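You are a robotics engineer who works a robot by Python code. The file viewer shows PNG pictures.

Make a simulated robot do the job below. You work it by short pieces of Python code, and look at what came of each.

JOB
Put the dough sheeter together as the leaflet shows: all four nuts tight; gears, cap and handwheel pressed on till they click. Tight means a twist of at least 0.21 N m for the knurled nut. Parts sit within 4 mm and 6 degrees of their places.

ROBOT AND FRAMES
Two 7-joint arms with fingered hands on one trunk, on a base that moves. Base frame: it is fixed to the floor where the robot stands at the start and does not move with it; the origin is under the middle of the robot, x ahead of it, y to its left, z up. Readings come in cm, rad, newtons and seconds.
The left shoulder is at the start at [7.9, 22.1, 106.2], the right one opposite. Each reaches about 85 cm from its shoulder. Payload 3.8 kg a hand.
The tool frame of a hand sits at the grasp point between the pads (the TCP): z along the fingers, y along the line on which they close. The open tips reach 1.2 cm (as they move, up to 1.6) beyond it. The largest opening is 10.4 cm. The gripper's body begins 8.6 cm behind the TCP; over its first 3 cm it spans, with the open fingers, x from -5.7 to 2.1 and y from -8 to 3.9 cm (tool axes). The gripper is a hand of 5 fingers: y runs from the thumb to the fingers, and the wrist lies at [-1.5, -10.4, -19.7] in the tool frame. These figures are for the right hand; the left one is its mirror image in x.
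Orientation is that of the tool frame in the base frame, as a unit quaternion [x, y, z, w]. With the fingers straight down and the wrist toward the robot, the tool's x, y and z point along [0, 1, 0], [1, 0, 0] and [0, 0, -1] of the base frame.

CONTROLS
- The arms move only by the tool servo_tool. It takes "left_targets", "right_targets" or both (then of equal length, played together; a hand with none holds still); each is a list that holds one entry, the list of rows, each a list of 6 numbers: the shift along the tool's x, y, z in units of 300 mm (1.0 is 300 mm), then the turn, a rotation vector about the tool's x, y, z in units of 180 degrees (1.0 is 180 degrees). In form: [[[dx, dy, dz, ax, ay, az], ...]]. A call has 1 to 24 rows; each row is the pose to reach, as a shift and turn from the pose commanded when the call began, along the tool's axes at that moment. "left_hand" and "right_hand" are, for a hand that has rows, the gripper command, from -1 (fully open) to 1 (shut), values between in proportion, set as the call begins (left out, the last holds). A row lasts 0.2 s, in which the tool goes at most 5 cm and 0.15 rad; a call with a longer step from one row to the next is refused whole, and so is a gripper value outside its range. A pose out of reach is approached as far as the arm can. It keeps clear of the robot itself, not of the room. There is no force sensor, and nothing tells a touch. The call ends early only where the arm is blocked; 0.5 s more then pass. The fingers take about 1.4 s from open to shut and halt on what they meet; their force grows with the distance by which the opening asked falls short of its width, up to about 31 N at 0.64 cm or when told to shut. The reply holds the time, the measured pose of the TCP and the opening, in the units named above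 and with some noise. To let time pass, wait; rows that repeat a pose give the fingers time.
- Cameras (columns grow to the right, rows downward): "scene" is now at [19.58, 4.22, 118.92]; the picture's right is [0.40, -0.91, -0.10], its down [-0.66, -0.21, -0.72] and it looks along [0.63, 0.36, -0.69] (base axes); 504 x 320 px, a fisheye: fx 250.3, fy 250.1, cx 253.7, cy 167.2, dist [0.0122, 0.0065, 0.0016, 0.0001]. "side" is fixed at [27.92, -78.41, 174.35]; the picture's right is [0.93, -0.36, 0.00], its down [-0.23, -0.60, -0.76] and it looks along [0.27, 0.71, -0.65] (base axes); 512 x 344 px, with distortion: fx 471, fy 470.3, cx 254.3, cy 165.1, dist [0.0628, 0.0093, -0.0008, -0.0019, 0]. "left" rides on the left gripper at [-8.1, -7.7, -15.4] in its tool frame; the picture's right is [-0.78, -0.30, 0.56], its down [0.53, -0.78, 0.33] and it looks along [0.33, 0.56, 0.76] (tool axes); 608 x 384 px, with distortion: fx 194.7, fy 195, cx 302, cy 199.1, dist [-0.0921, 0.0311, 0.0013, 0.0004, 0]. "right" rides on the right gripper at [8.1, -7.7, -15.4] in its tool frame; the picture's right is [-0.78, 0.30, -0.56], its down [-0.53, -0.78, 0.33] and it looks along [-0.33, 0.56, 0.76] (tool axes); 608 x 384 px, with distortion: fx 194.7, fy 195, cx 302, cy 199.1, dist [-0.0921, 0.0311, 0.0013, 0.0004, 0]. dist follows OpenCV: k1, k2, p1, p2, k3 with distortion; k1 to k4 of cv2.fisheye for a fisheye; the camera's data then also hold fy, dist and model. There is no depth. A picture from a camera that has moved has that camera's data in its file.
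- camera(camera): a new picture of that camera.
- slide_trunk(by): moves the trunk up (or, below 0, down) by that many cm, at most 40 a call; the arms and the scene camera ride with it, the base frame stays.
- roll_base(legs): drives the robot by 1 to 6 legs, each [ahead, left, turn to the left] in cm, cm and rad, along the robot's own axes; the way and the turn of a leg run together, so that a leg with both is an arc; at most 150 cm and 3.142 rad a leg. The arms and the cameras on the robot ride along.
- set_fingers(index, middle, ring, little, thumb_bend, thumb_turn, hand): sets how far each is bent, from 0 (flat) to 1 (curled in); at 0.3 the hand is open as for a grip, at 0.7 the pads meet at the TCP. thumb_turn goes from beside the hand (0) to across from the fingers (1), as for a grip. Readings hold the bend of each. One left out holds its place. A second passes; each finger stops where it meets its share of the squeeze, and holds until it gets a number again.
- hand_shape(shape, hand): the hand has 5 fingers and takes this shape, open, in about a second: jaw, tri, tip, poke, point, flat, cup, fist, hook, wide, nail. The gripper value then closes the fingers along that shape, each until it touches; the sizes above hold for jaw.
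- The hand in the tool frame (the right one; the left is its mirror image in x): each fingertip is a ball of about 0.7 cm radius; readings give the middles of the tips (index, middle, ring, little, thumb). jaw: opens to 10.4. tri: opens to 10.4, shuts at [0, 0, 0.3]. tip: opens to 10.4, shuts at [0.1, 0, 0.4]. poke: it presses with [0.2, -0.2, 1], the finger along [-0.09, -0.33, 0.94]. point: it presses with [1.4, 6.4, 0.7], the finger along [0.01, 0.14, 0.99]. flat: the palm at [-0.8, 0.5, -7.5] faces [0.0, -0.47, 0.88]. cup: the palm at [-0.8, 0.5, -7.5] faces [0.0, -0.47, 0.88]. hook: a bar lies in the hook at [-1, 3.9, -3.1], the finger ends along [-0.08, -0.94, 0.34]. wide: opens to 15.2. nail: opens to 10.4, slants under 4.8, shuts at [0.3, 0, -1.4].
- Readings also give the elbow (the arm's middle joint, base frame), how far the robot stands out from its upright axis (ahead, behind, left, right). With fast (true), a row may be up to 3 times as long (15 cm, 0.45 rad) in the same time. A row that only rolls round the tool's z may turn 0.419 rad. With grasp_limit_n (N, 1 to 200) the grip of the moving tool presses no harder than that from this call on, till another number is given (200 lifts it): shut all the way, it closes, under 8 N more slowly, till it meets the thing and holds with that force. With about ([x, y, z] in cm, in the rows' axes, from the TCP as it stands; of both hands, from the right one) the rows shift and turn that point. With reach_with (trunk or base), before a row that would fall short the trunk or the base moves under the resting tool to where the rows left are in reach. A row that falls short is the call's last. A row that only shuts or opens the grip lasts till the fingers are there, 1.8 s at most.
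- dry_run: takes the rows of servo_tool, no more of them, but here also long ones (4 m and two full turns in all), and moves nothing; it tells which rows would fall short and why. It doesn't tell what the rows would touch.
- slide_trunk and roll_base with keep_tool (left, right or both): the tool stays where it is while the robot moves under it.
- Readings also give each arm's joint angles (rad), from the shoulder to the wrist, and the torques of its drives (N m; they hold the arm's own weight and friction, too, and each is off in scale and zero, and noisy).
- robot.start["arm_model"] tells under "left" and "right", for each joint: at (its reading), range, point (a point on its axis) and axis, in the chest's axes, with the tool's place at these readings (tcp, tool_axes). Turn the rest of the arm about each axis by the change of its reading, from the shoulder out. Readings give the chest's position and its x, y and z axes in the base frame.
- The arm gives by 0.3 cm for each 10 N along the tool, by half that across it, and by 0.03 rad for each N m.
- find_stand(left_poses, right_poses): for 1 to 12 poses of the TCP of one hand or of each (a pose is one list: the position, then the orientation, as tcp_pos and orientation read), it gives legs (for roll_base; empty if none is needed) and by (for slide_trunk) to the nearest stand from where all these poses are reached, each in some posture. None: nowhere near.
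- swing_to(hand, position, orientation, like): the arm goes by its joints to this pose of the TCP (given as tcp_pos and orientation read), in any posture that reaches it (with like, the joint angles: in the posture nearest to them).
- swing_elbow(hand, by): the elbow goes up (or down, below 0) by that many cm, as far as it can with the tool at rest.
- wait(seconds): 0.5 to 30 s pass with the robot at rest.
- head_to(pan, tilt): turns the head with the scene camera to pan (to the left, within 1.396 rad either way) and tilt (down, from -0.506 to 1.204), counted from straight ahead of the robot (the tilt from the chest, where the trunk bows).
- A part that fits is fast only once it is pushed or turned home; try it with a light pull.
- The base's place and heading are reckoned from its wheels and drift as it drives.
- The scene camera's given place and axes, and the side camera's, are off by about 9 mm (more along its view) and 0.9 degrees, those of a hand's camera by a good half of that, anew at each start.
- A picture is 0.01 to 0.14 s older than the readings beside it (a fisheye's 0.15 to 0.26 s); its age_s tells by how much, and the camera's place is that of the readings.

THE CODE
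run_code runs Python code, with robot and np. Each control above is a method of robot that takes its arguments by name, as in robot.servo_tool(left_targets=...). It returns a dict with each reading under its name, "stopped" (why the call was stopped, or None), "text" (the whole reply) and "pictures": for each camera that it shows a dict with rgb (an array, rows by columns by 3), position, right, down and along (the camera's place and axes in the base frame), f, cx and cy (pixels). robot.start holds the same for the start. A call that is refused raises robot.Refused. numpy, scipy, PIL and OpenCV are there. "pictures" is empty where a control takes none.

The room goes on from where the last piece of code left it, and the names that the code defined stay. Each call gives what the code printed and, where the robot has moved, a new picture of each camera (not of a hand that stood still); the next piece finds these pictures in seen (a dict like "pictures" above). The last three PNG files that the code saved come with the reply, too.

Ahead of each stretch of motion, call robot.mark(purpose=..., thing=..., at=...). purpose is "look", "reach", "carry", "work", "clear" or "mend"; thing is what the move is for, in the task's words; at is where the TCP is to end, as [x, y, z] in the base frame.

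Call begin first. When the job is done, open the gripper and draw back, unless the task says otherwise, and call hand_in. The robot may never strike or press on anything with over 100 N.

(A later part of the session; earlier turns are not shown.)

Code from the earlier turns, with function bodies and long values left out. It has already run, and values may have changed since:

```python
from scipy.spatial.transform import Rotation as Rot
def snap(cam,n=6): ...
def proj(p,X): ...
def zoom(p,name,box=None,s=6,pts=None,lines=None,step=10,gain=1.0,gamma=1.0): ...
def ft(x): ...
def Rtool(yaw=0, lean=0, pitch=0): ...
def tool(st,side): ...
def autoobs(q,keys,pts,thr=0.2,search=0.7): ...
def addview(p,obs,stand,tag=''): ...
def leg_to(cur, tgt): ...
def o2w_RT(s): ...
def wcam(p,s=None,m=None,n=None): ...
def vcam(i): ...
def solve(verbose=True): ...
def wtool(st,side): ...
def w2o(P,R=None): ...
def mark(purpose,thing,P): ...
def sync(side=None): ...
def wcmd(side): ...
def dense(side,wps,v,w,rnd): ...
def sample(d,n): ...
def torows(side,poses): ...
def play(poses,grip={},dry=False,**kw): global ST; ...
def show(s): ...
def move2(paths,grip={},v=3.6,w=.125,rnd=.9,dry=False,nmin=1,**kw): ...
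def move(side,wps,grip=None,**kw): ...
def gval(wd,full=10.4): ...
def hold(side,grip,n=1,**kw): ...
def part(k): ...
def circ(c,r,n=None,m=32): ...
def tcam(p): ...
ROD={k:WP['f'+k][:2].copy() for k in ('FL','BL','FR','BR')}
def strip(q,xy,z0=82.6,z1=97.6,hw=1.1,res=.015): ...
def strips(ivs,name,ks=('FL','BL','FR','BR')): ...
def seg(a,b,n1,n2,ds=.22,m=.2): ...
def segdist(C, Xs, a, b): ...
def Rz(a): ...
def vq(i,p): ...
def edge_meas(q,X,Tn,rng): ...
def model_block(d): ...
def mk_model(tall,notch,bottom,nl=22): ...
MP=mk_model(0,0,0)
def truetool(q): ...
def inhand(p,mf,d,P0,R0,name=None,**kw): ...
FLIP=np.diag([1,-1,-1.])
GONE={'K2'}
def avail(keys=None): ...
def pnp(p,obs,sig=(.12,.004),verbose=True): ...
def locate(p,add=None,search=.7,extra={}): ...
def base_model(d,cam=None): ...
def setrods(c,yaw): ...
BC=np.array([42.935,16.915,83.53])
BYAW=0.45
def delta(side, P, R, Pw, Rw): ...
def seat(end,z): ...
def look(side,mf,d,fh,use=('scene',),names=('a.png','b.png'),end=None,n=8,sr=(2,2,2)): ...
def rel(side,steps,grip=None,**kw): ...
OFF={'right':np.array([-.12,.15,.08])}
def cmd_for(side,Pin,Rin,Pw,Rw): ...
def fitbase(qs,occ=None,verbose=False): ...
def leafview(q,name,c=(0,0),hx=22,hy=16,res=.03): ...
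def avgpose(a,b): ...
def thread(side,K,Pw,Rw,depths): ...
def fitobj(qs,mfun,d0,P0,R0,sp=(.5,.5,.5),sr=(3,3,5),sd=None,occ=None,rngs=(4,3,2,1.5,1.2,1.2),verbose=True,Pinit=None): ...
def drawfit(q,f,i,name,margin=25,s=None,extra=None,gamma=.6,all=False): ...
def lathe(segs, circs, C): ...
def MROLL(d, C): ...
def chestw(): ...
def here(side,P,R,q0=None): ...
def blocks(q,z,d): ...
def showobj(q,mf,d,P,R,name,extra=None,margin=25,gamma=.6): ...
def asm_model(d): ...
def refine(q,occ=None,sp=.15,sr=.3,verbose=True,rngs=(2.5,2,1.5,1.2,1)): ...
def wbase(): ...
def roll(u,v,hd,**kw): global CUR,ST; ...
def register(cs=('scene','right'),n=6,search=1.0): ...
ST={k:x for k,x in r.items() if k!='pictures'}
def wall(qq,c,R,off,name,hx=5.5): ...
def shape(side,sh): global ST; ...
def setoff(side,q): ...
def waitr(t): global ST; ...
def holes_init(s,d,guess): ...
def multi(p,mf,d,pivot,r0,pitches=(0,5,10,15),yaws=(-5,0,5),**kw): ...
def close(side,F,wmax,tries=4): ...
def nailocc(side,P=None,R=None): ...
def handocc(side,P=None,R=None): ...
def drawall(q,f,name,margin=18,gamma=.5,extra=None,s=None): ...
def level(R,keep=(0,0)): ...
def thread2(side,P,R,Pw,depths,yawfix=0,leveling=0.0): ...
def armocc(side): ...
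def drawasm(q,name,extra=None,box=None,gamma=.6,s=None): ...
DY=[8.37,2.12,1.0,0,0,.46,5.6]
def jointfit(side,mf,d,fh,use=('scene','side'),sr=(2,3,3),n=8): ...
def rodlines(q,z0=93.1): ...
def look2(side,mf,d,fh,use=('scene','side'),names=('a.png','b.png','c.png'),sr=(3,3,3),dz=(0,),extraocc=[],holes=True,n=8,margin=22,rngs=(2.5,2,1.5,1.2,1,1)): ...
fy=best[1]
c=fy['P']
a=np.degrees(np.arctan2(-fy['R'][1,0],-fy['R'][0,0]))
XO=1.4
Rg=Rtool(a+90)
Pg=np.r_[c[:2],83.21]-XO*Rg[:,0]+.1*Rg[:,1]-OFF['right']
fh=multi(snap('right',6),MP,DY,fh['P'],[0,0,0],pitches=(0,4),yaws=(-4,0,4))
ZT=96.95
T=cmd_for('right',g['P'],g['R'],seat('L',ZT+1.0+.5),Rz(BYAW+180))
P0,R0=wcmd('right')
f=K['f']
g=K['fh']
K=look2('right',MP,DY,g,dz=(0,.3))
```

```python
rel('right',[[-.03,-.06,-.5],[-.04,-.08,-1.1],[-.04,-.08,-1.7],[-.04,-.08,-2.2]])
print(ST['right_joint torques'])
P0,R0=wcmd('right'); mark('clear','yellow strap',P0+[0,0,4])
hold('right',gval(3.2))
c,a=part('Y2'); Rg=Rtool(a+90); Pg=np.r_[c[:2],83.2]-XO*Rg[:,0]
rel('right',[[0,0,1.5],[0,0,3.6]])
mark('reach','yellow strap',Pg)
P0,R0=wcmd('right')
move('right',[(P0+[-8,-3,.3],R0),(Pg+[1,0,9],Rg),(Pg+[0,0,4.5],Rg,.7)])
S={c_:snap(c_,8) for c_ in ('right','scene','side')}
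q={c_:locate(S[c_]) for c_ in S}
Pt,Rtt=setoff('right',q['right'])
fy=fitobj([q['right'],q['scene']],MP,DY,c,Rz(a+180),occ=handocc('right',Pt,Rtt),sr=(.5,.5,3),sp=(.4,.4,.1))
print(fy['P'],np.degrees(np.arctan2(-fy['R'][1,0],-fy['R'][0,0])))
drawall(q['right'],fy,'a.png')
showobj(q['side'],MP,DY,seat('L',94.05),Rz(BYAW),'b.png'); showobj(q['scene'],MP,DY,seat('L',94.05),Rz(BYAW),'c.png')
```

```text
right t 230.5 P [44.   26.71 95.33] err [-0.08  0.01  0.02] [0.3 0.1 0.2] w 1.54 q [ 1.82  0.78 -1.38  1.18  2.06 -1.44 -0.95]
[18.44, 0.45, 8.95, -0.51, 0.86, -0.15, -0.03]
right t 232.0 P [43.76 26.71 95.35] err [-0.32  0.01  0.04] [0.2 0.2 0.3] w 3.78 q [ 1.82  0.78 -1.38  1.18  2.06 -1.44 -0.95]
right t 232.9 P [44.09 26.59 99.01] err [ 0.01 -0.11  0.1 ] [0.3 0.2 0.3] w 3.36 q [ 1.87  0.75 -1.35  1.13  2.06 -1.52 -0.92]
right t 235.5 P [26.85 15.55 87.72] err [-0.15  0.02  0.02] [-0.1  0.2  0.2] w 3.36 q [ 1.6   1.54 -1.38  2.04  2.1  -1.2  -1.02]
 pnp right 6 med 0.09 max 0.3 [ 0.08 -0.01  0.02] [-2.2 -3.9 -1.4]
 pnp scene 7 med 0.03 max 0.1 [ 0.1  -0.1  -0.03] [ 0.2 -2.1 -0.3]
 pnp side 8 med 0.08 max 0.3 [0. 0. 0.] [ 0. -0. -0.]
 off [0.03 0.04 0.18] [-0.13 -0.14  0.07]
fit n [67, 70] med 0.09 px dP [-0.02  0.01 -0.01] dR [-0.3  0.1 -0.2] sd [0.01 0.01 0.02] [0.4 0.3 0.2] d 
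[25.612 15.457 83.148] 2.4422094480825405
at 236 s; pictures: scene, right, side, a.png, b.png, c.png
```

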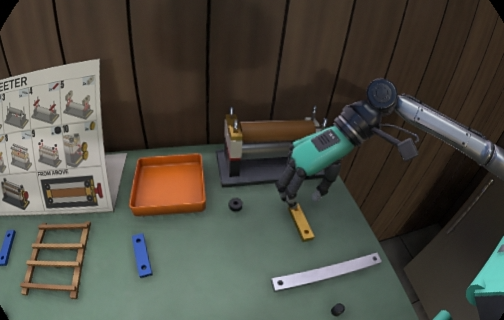

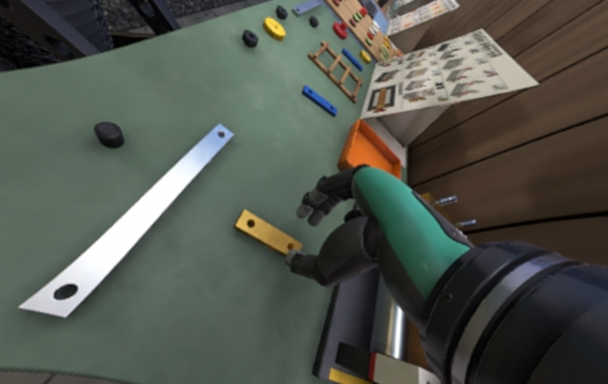

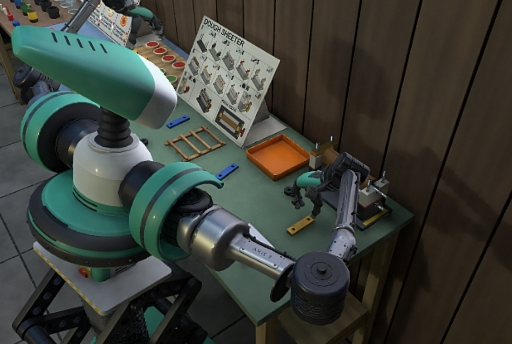

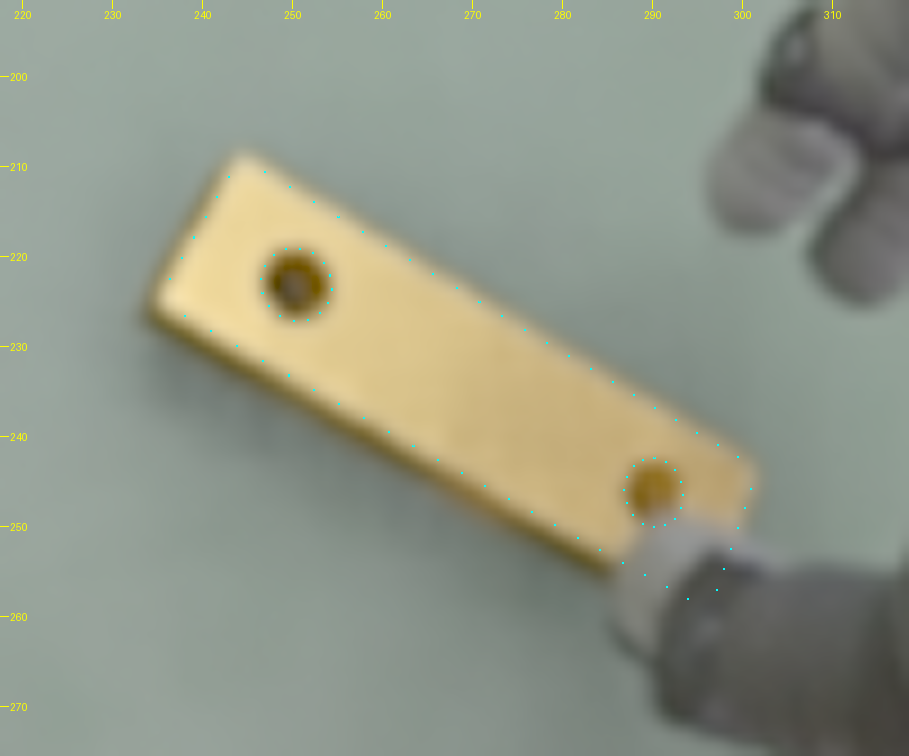

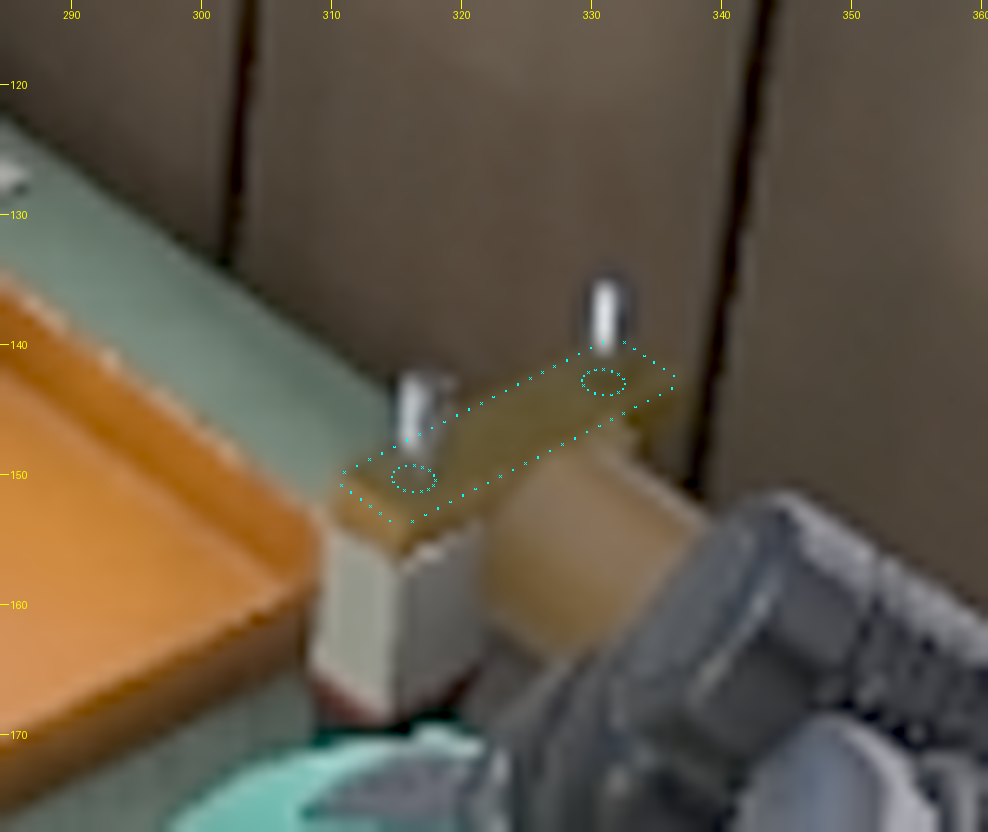

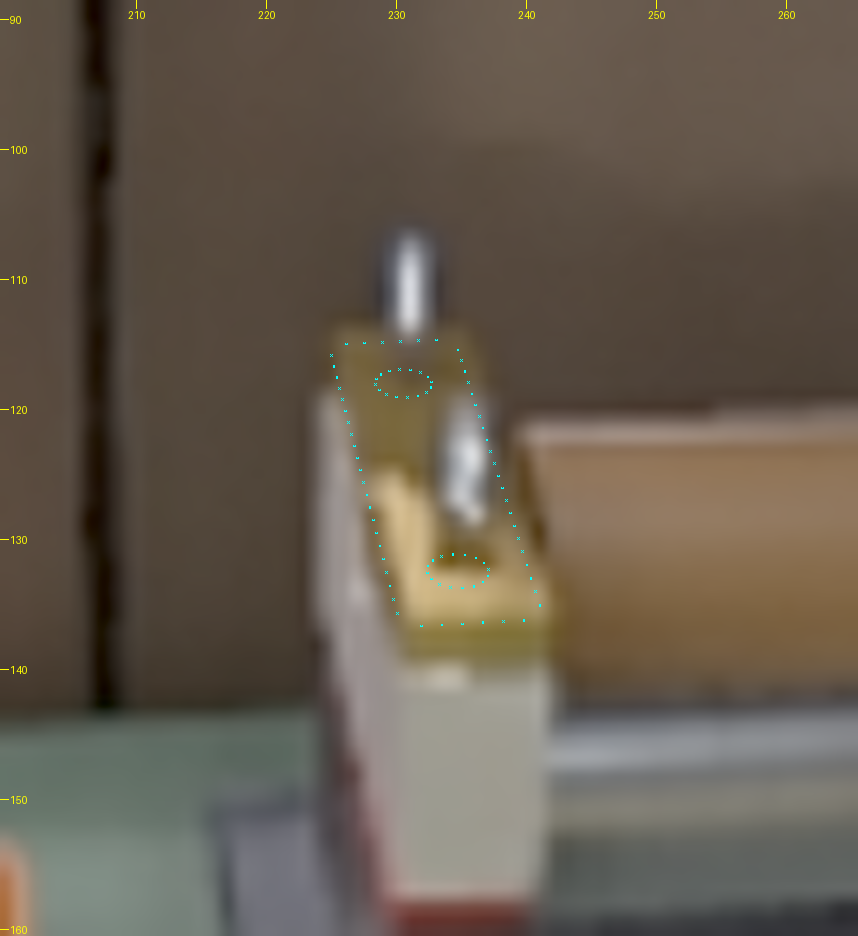

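```python
c=fy['P']; a=np.degrees(np.arctan2(-fy['R'][1,0],-fy['R'][0,0]))
Rg=Rtool(a+90); Pg=np.r_[c[:2],83.19]-XO*Rg[:,0]+.1*Rg[:,1]-OFF['right']
play({'right':[(Pg+[0,0,d],Rg) for d in (3.4,1.9,.8,.25,0)]})
close('right',10,2.2)
GONE.add('Y2')
mark('carry','yellow strap',seat('R',95.5))
rel('right',[[0,0,.4],[0,0,1.2],[0,0,2.5],[0,0,4.5]])
fh=multi(snap('right',6),MP,DY,np.array([XO,-.15,.1]),[0,0,0],pitches=(0,4),yaws=(-4,0,4))
g=jointfit('right',MP,DY,fh)
drawall(g['q']['right'],g['f'],'a.png')
assert abs(g['P'][2])<.5 and ST['right_gripper_width']>1.3
OFF['right']=np.array([0,.05,.15])
T=cmd_for('right',g['P'],g['R'],seat('R',ZT+1.0+.5),Rz(BYAW+180)); here('right',*T)
P0,R0=wcmd('right')
move('right',[(P0+[2,-2,9],R0),(T[0]+[-7,1,1.4],T[1]),(T[0]+[0,0,.8],T[1],.6),(T[0],T[1],.3)],v=3.0,rnd=.6)
K=look2('right',MP,DY,g)
```

```text
right t 236.8 P [26.91 15.46 83.22] err [-0.07 -0.11  0.21] [0.  0.2 0.3] w 3.4 q [ 1.52  1.53 -1.43  2.03  2.07 -1.1  -1.09]
right t 237.9 P [26.88 15.46 83.23] err [-0.09 -0.12  0.22] [0.  0.2 0.3] w 1.89 q [ 1.52  1.54 -1.43  2.03  2.07 -1.1  -1.09]
[[0.9, 1.58, 0.35], [-0.77, 1.53, 0.41], [-2.5, -0.64, -5.58], [-3.76, -0.78, -6.2], [0.0, -1.91, 0.25]]
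right t 239.1 P [26.82 15.64 87.61] err [-0.15  0.07  0.1 ] [-0.1  0.1  0.3] w 1.73 q [ 1.57  1.55 -1.35  2.05  2.1  -1.2  -1.02]
 best 49 in tool [ 1.35 -0.22  0.19] rot [-0.3  3.3 -1.9]
 pnp right 4 med 0.02 max 0.3 [ 0.05 -0.1   0.02] [-1.5 -2.4 -2. ]
 pnp scene 6 med 0.06 max 0.2 [ 0.1  -0.09 -0.04] [-0.1 -2.4 -0.2]
 pnp side 6 med 0.09 max 0.2 [0. 0. 0.] [ 0. -0. -0.]
 off [-0.02  0.01  0.15] [-0.05 -0.18  0.31]
fit n [49, 67, 49] med 0.14 px dP [-0.   -0.1  -0.19] dR [-0.2 -1.1  0.5] sd [0.01 0.01 0.02] [0.8 0.4 0.3] d 
 joint in tool [ 1.33 -0.12  0.37] [-0.6  2.2 -1.4]
right [44.3  7.5 98.6] err 0.0 0.0 d 58 [ 1.83  0.98 -1.24  0.94  2.02 -1.78 -1.28] elbow [ 15.  -4. 109.]
right t 242.2 P [44.4   7.46 98.61] err [ 0.05 -0.05 -0.01] [ 0.1 -0.1  0.4] w 1.73 q [ 1.88  0.98 -1.34  0.94  2.08 -1.76 -1.3 ]
 pnp right 5 med 0.10 max 0.4 [ 0.07 -0.09  0.11] [ 0.2 -2.1 -0. ]
 pnp scene 6 med 0.08 max 0.2 [ 0.06 -0.07  0.03] [-0.2 -2.3 -0.5]
 pnp side 7 med 0.09 max 0.2 [0. 0. 0.] [ 0. -0. -0.]
 true-cmd [ 0.14 -0.02  0.23] [ 0.29 -0.23  0.33]
 score 131 P [43.14  7.26 98.58] tilt [-3.7  0.7] in tool [ 1.35 -0.17  0.32] [ 0.6  5.7 -1.6]
 bottom holes off [[0.19, -0.14], [0.2, -0.15]] z [97.76 97.4 ]
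at 242 s; pictures: scene, right, side, a.png, b.png, c.png
```

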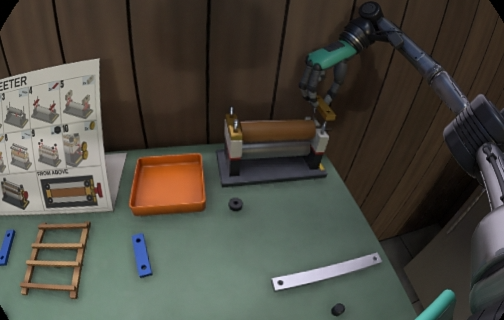

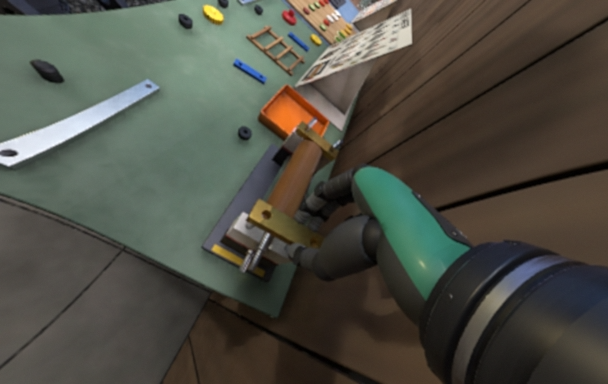

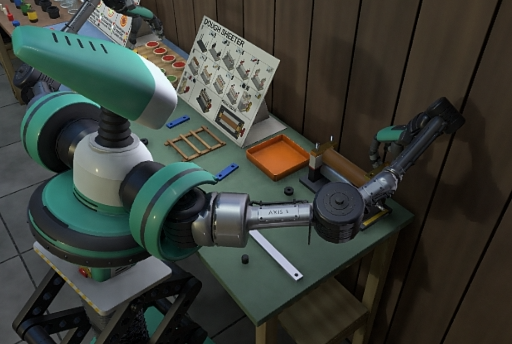

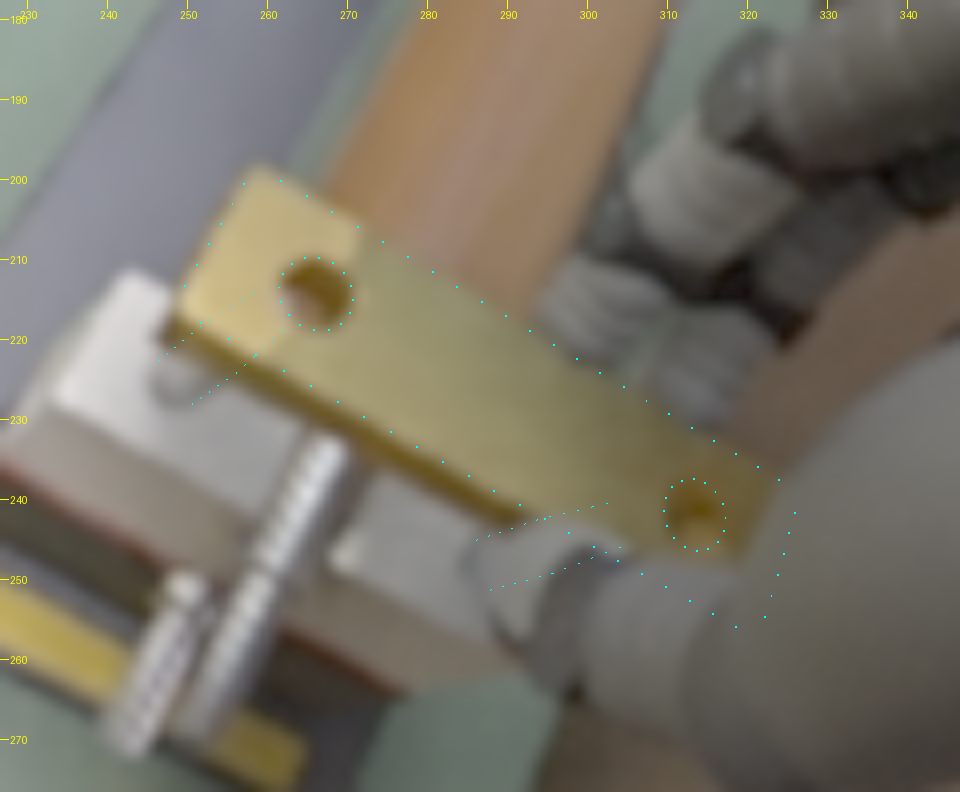

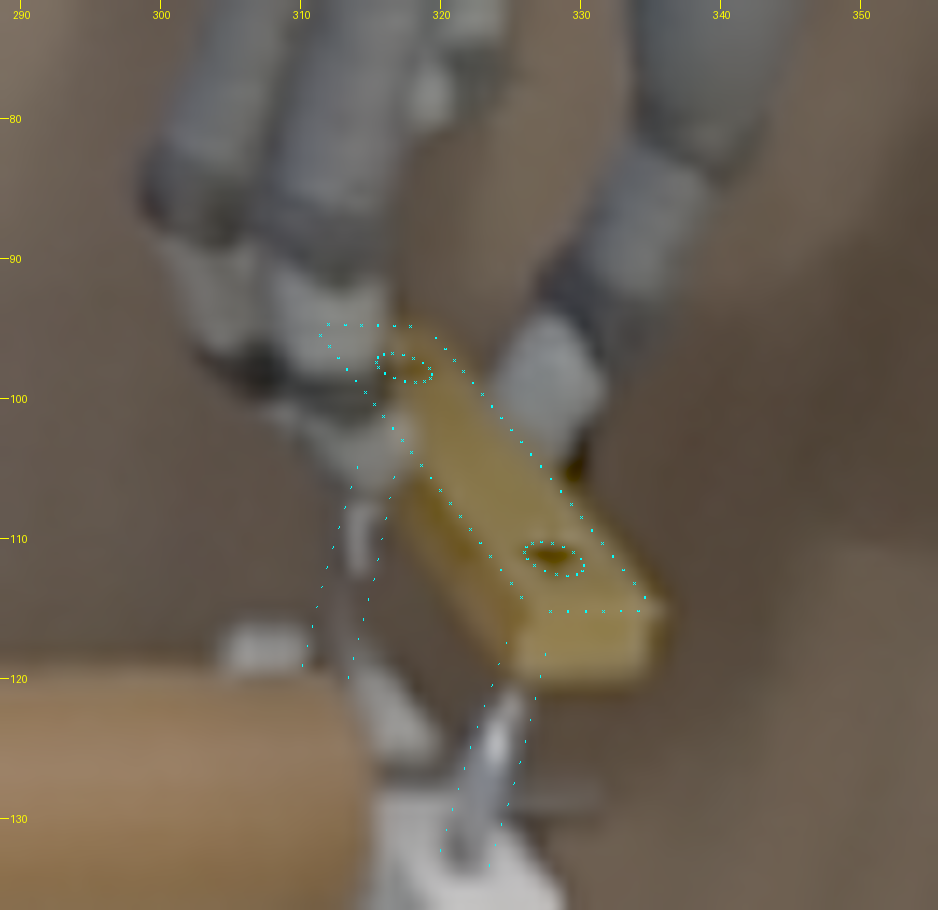

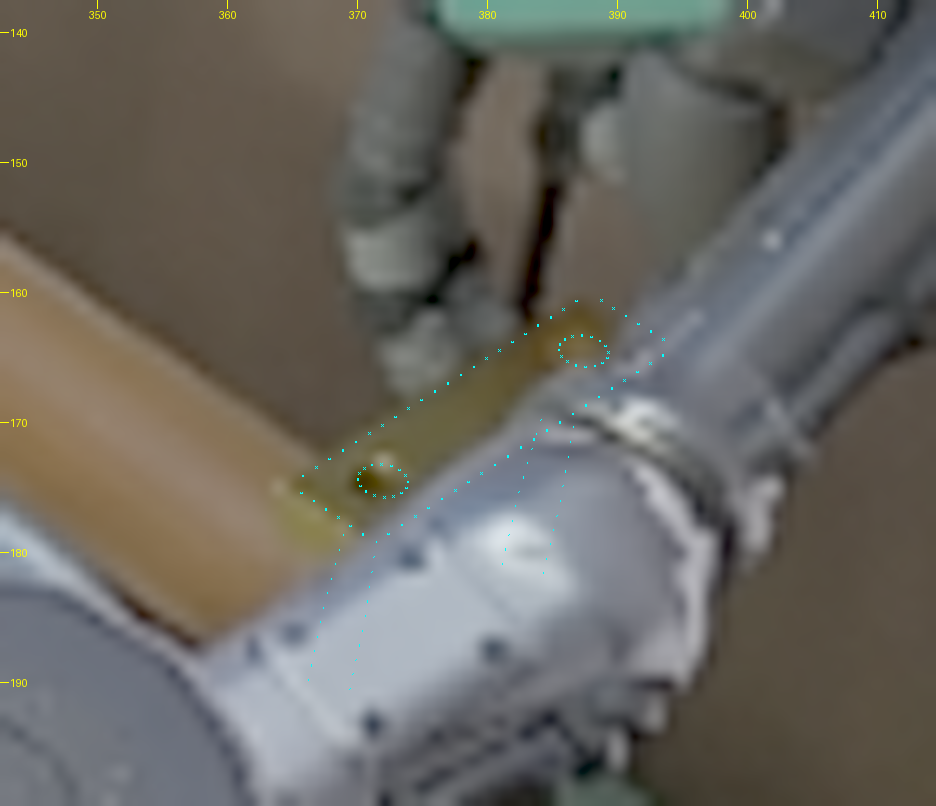

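```python
f=K['f']; g=K['fh']
r=thread2('right',f['P']+f['R']@[0,0,-1.0],f['R'],seat('R',0)+[.02,-.02,0],[-.05,0.0,.2,.4,.6,.8,1.0],leveling=.7)
print(ST['right_joint torques'])
K=look2('right',MP,DY,g,dz=(0,.3))
```

```text
corr [-0.13  0.11 -0.05] [ 0.5  2.6 -0.2]
right t 244.1 P [44.37  7.52 97.66] err [ 0.15 -0.1   0.09] [ 0.2 -0.3 -0. ] w 1.73 q [ 1.86  0.96 -1.33  0.89  2.08 -1.77 -1.3 ]
[17.68, 0.07, 8.34, 0.62, 1.13, 0.1, 0.03]
 pnp right 5 med 0.06 max 0.3 [0.02 0.01 0.07] [-0.5 -3.3 -0.3]
 pnp scene 6 med 0.08 max 0.2 [ 0.08 -0.06  0.01] [-0.3 -2.4 -0.4]
 pnp side 7 med 0.09 max 0.2 [0. 0. 0.] [ 0. -0. -0.]
 true-cmd [ 0.27 -0.02  0.15] [ 0.26 -0.43  0.03]
 score 119 P [43.13  7.36 97.52] tilt [-1.2  0.6] in tool [ 1.35 -0.2   0.31] [ 0.9  5.5 -1.9]
 bottom holes off [[0.14, -0.07], [0.14, -0.01]] z [96.58 96.46]
at 244 s; pictures: scene, right, side, a.png, b.png, c.png
```

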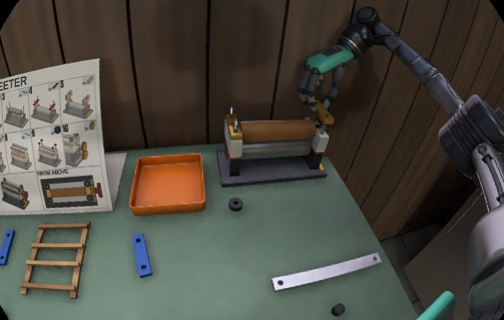

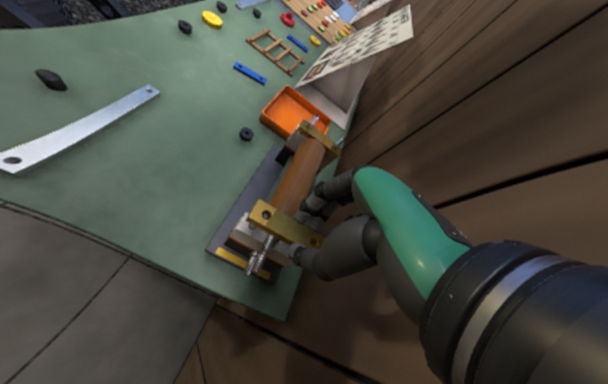

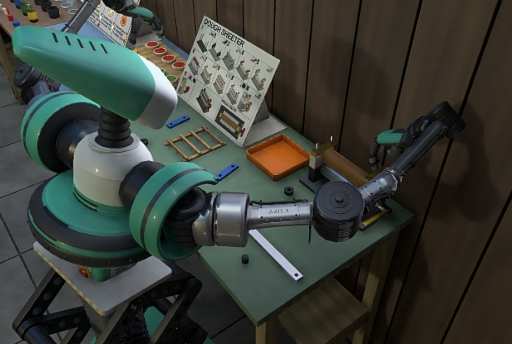

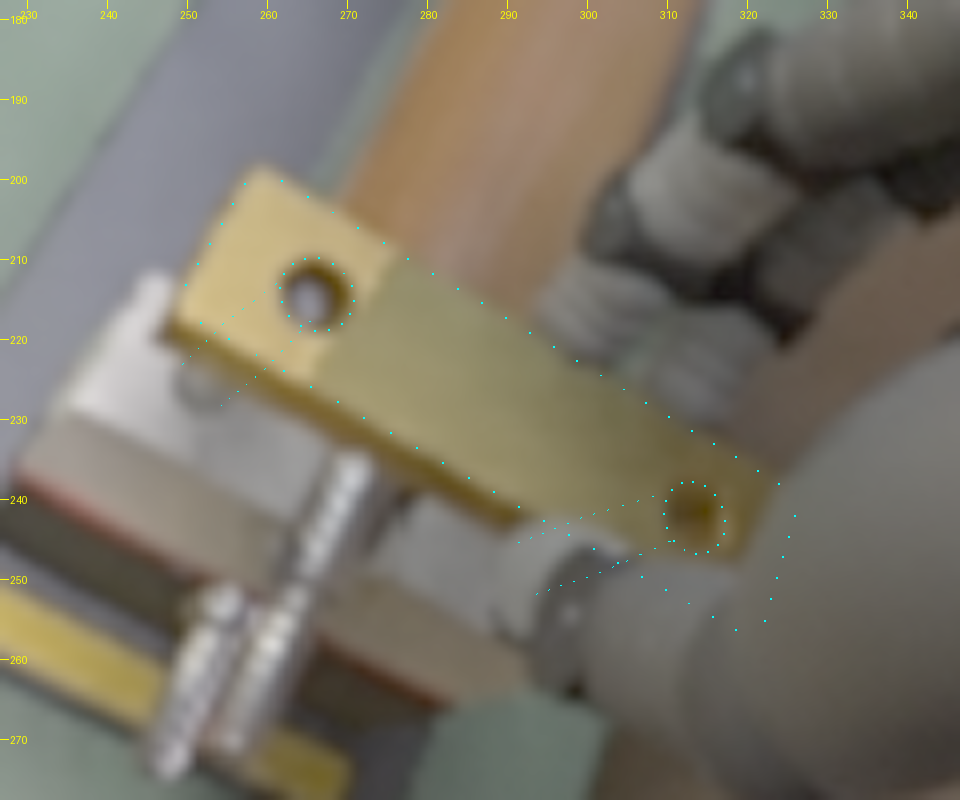

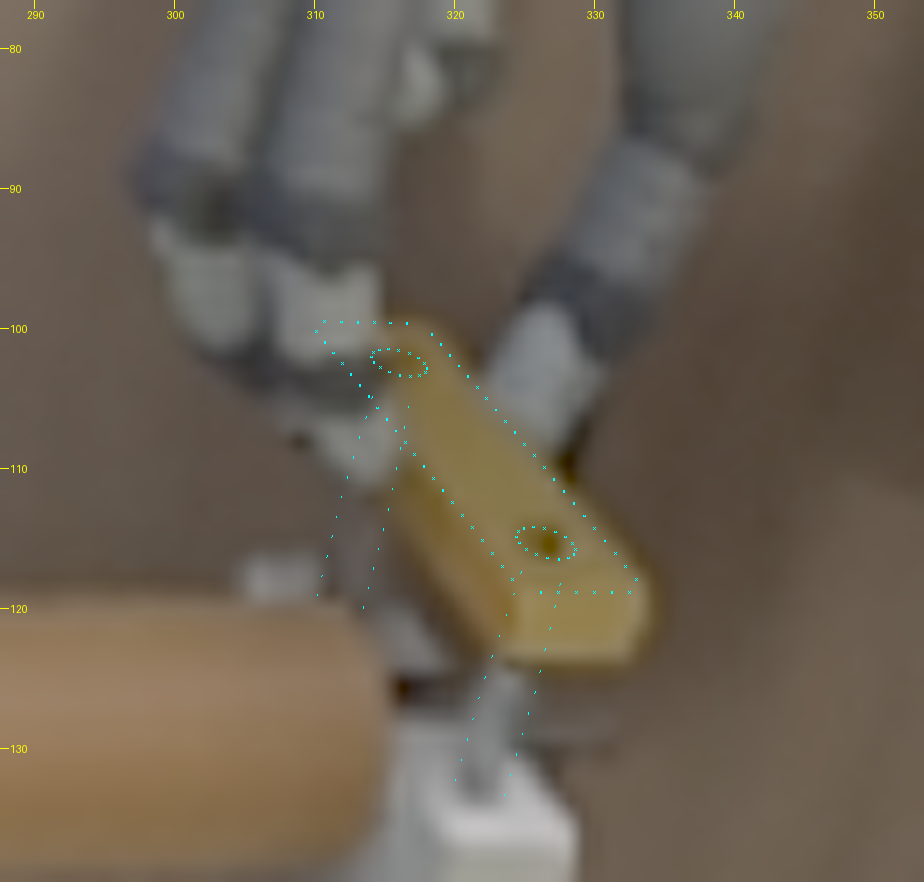

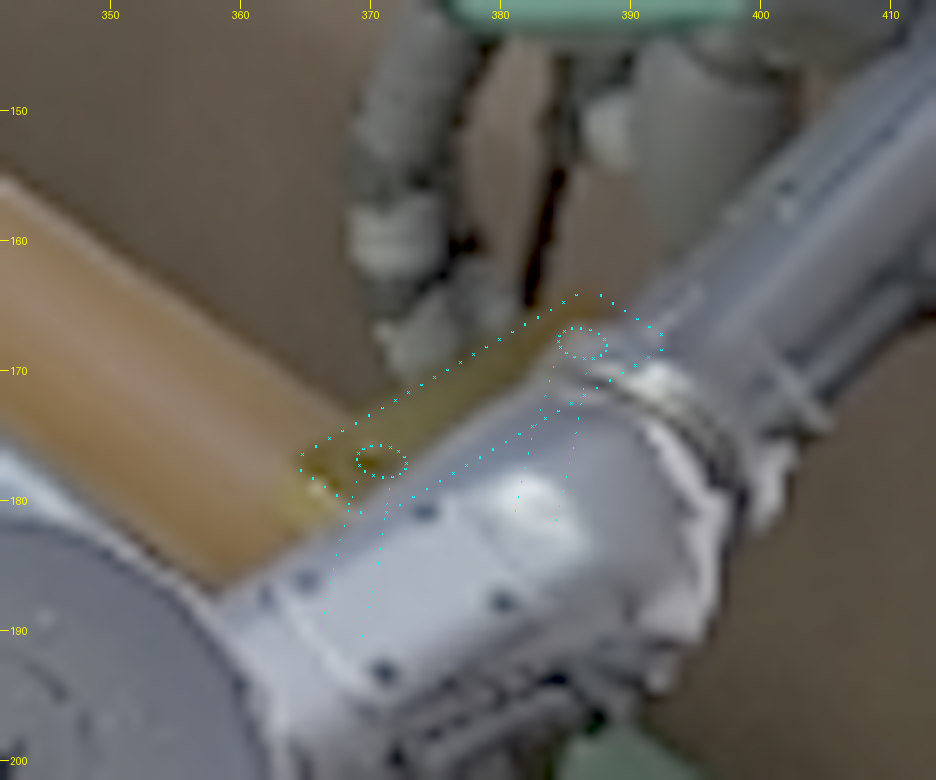

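```python
rel('right',[[-.06,.02,-.5],[-.1,.02,-1.05],[-.1,.02,-1.55],[-.1,.02,-1.95]])
print(ST['right_joint torques'])
P0,R0=wcmd('right'); mark('clear','yellow strap',P0+[0,0,4])
hold('right',gval(3.2))
rel('right',[[0,0,1.5],[0,0,3.8]])
S={c_:snap(c_,8) for c_ in ('right','scene','side')}
q={c_:locate(S[c_]) for c_ in S}
Pt,Rtt=truetool(q['right']); oc=handocc('right',Pt,Rtt)+[(np.array([BC[0],9,92.3]),np.array([BC[0],25,92.3]),2.3),(np.array([BC[0],9,87.56]),np.array([BC[0],25,87.56]),2.25)]
qs=[refine(q[c_],oc+(armocc('right') if c_!='right' else []),sp=.15,sr=.15,verbose=False) for c_ in S]
for e in 'LR':
    f=fitobj(qs if e=='L' else qs[:2],MP,DY,seat(e,94.1),Rz(BYAW+180),occ=handocc('right',Pt,Rtt),sp=(.1,.1,.3),sr=(1,1,1),rngs=(2,1.5,1.2,1)); print(f['P'])
drawall(qs[0],f,'a.png'); drawall(qs[1],f,'b.png')
print(part('B1'),part('B2'),ST['stands out'])
```

```text
right t 245.3 P [44.01  7.55 96.21] err [-0.11 -0.09  0.59] [ 0.3 -0.6 -0.1] w 1.74 q [ 1.82  0.98 -1.32  0.94  2.09 -1.74 -1.3 ]
[12.61, -0.29, 5.61, 0.98, 0.59, -0.17, -0.02]
right t 246.8 P [44.12  7.67 95.78] err [0.   0.03 0.16] [ 0.  -0.3 -0.2] w 3.16 q [ 1.82  0.98 -1.33  0.94  2.09 -1.74 -1.3 ]
right t 247.7 P [44.2   7.63 99.73] err [ 0.08 -0.01  0.31] [ 0.2 -0.3 -0.2] w 3.17 q [ 1.88  0.94 -1.3   0.88  2.06 -1.81 -1.27]
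 pnp right 5 med 0.04 max 0.1 [ 0.19 -0.07 -0.02] [ 1.6 -4.3 -0.4]
 pnp scene 6 med 0.06 max 0.2 [ 0.07 -0.06  0.03] [-0.4 -1.9 -0.4]
 pnp side 7 med 0.08 max 0.2 [0. 0. 0.] [ 0. -0. -0.]
fit n [79, 75, 75] med 0.27 px dP [0.01 0.03 0.2 ] dR [-0.8 -0.2 -0.3] sd [0.02 0.02 0.02] [0.7 0.3 0.3] d 
[42.855 26.409 94.299]
fit n [36, 56] med 0.38 px dP [ 0.01 -0.01 -0.14] dR [-0.3  0.5 -0.5] sd [0.02 0.02 0.03] [0.9 0.6 0.5] d 
[43.    7.41 93.96]
(array([14.061, 13.447, 82.919]), np.float64(-89.77971130177787)) (array([ 4.598, 79.703, 82.928]), np.float64(-90.56550062928855)) [63.9, 37.8, 55.9, 55.0]
at 248 s; pictures: scene, right, side, a.png, b.png
```

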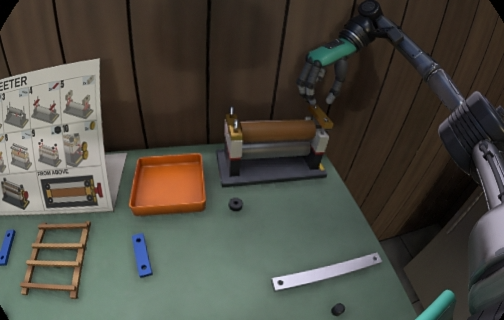

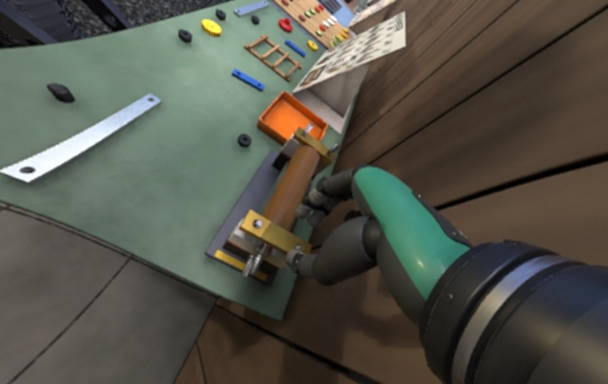

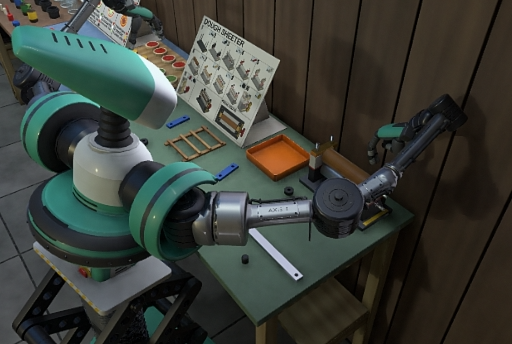

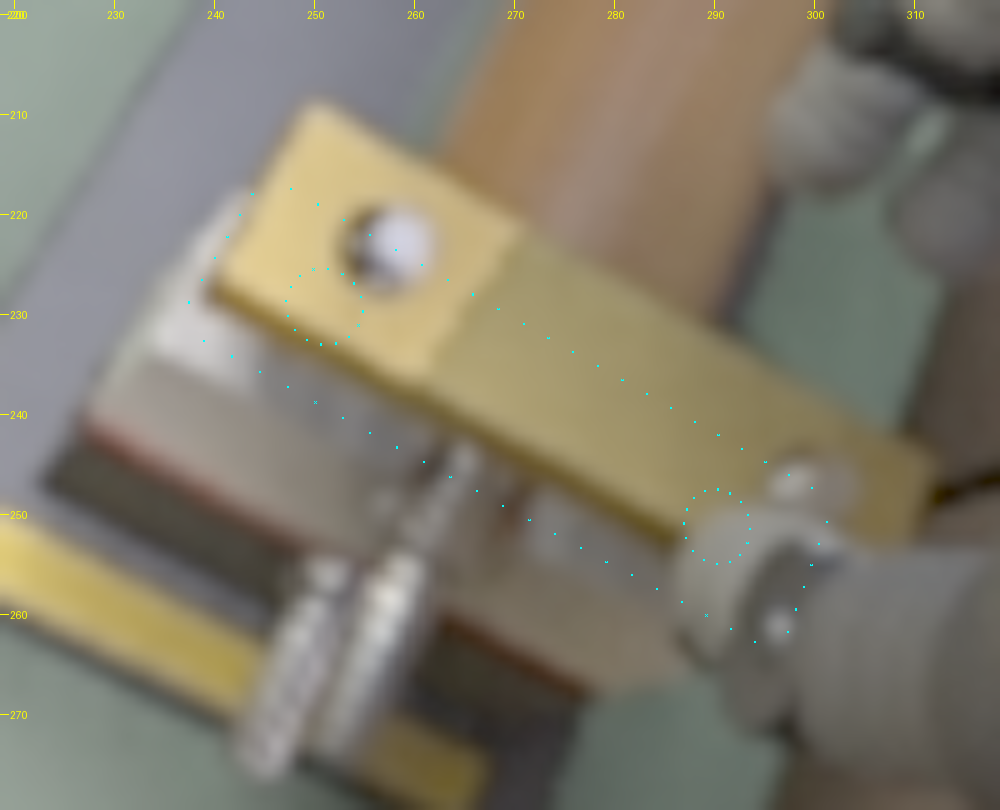

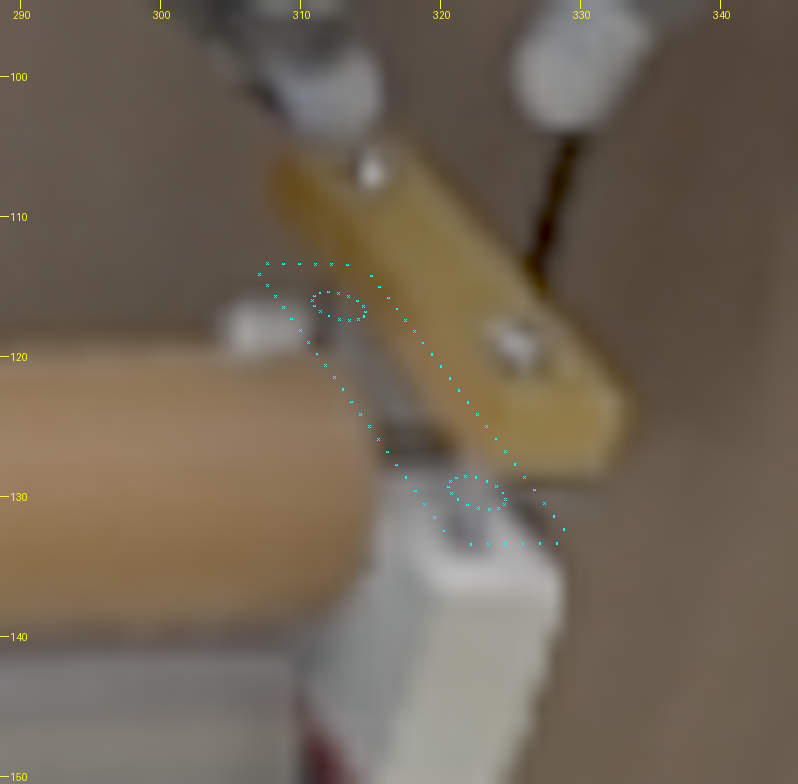

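```python
def bestfit(qs,mf,d,inits,occ=None,thr=.4,**kw):
    out=[]
    for P_,R_ in inits:
        f=fitobj(qs,mf,d,np.array(P_,float),R_,occ=occ,verbose=False,**kw)
        out.append((sum((np.linalg.norm(proj(q_,X[k])-t,axis=1)<thr).sum() for q_,X,k,t in zip(qs,f['Xs'],f['k'],f['tg']) if len(k)),f))
    out.sort(key=lambda x:-x[0]); print('scores',[int(o[0]) for o in out[:5]]); return out[0][1]
f=bestfit(qs,MP,DY,[(seat('R',z),Rot.from_euler('x',r_,degrees=True).as_matrix()@Rz(180+BYAW)) for z in (96.1,96.4,96.7) for r_ in (-8,0,8,15)],occ=handocc('right',Pt,Rtt)+armocc('right'),sp=(.15,.2,.3),sr=(6,4,2),rngs=(3,2,1.5,1.2,1))
print(f['P'],np.degrees(f['R'][:2,2]),[ (f['P']+f['R']@[s*2.8,0,z]).round(2) for s in (-1,1) for z in (0,-1)],ROD)
for i,nm in enumerate(('a.png','b.png','c.png')): drawall(qs[i],dict(X=f['Xs'][i]),nm,margin=16,extra=rodlines(qs[i]))
```

```text
scores [64, 63, 63, 62, 62]
[43.06   7.574 96.596] [1.67  0.701] [array([45.86,  7.54, 96.51]), array([45.83,  7.53, 95.51]), array([40.26,  7.61, 96.68]), array([40.23,  7.59, 95.68])] {'FL': array([40.06 , 26.413]), 'BL': array([45.66 , 26.457]), 'FR': array([40.21 ,  7.373]), 'BR': array([45.81 ,  7.417])}
at 248 s; pictures: a.png, b.png, c.png
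```

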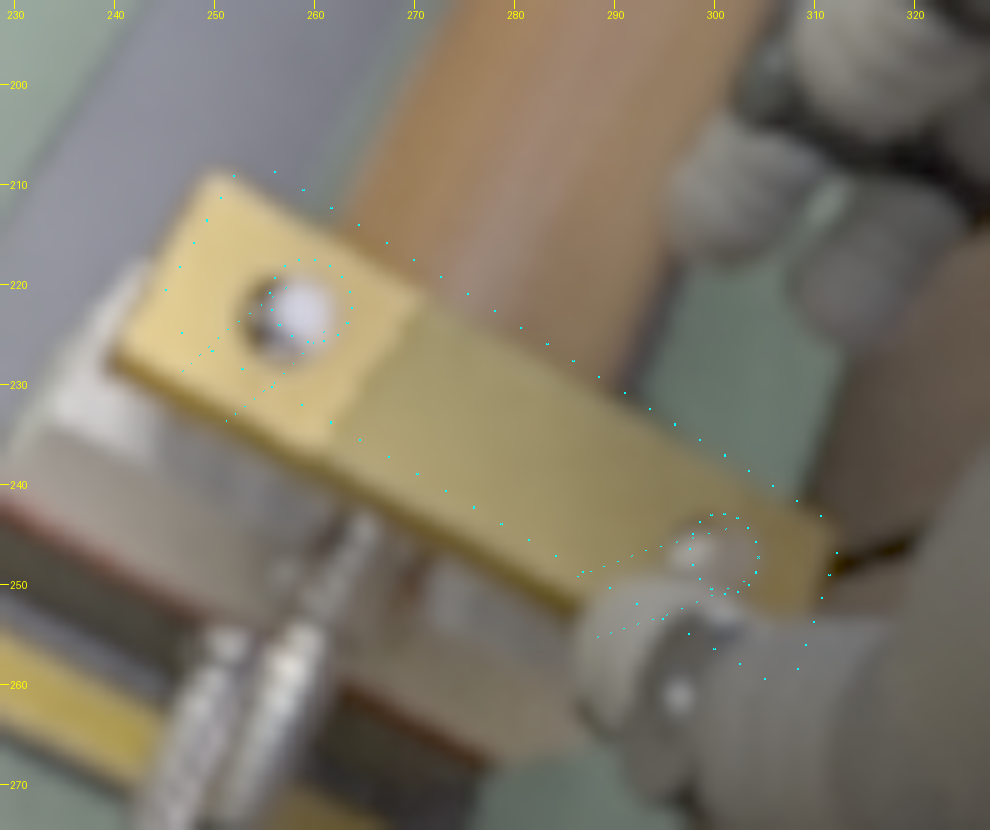

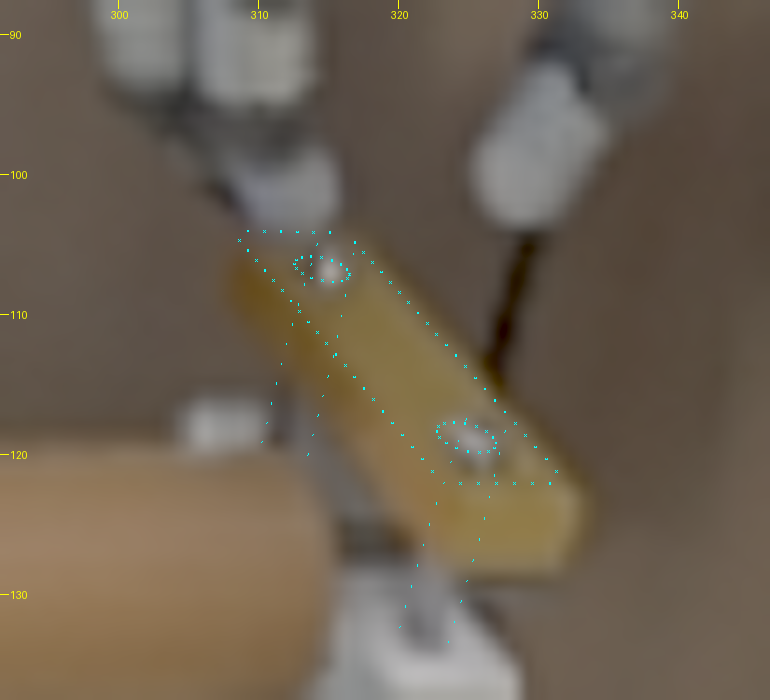

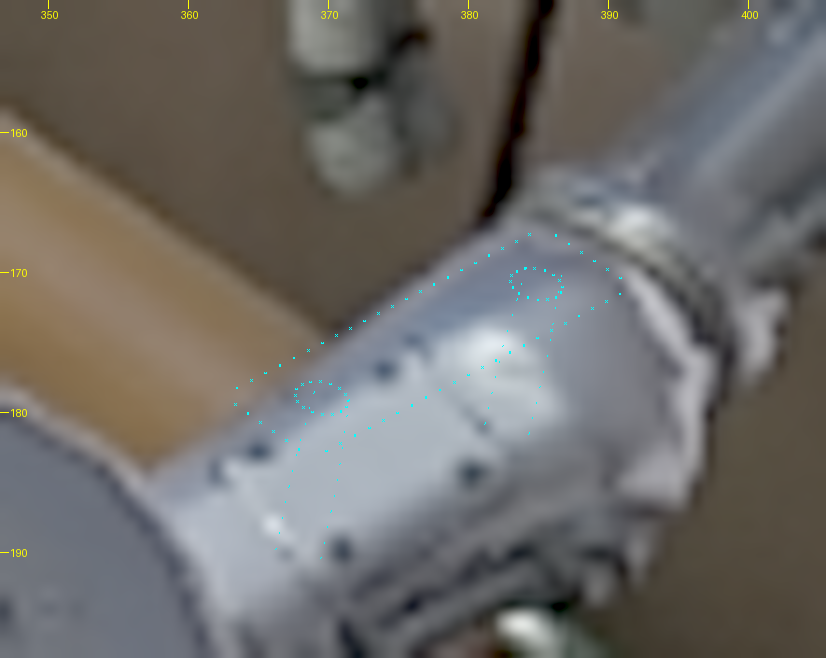

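```python
S={c_:snap(c_,16) for c_ in ('right','scene')}
q={c_:locate(S[c_]) for c_ in S}
Pt,Rtt=truetool(q['right']); oc=handocc('right',Pt,Rtt)+[(np.array([BC[0],9,92.3]),np.array([BC[0],25,92.3]),2.3),(np.array([BC[0],9,87.56]),np.array([BC[0],25,87.56]),2.25),(np.array([39.8,7.4,95.8]),np.array([46.2,7.4,95.8]),1.2)]
qs=[refine(q[c_],oc+(armocc('right') if c_!='right' else []),sp=.15,sr=.15) for c_ in S]
f=bestfit(qs,MP,DY,[(seat('R',z),Rot.from_euler('xy',[r_,p_],degrees=True).as_matrix()@Rz(180+BYAW)) for z in (96.0,96.2,96.35) for r_ in (-4,0,4) for p_ in (-3,0)],occ=handocc('right',Pt,Rtt),sp=(.15,.2,.3),sr=(6,4,2),rngs=(2,1.5,1.2,1))
print(f['P'],np.degrees(f['R'][:2,2]),[ (f['P']+f['R']@[s*2.8,0,z]).round(2) for s in (-1,1) for z in (0,-1)],ROD)
for i,nm in enumerate(('a.png','b.png')): drawall(qs[i],dict(X=f['Xs'][i]),nm,margin=12,extra=rodlines(qs[i])+[proj(qs[i],[np.r_[ROD[k]+.3*np.array([np.cos(a_),np.sin(a_)]),ZT] for a_ in np.linspace(0,6.3,20)]) for k in ('FR','BR')])
zoom(S['scene'],'c.png',(215,95,255,145),s=18,gamma=.6)
```

```text
pnp right 5 med 0.05 max 0.1 [ 0.2  -0.07 -0.03] [ 1.6 -4.1 -0.3]
 pnp scene 6 med 0.06 max 0.2 [ 0.07 -0.06  0.03] [-0.4 -1.9 -0.4]
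fit n [316] med 0.32 px dP [ 0.   -0.01 -0.05] dR [-0.  -0.1  0.1] sd [0.02 0.02 0.03] [0.1 0.1 0.1] d 
fit n [396] med 0.22 px dP [-0.01 -0.01 -0.01] dR [ 0.2 -0.  -0.1] sd [0.04 0.02 0.03] [0.1 0.1 0.1] d 
scores [94, 93, 92, 92, 91]
[42.948  7.362 96.447] [-0.059  0.123] [array([45.75,  7.42, 96.45]), array([45.75,  7.41, 95.45]), array([40.15,  7.31, 96.44]), array([40.15,  7.31, 95.44])] {'FL': array([40.06 , 26.413]), 'BL': array([45.66 , 26.457]), 'FR': array([40.21 ,  7.373]), 'BR': array([45.81 ,  7.417])}
at 248 s; pictures: a.png, b.png, c.png
```

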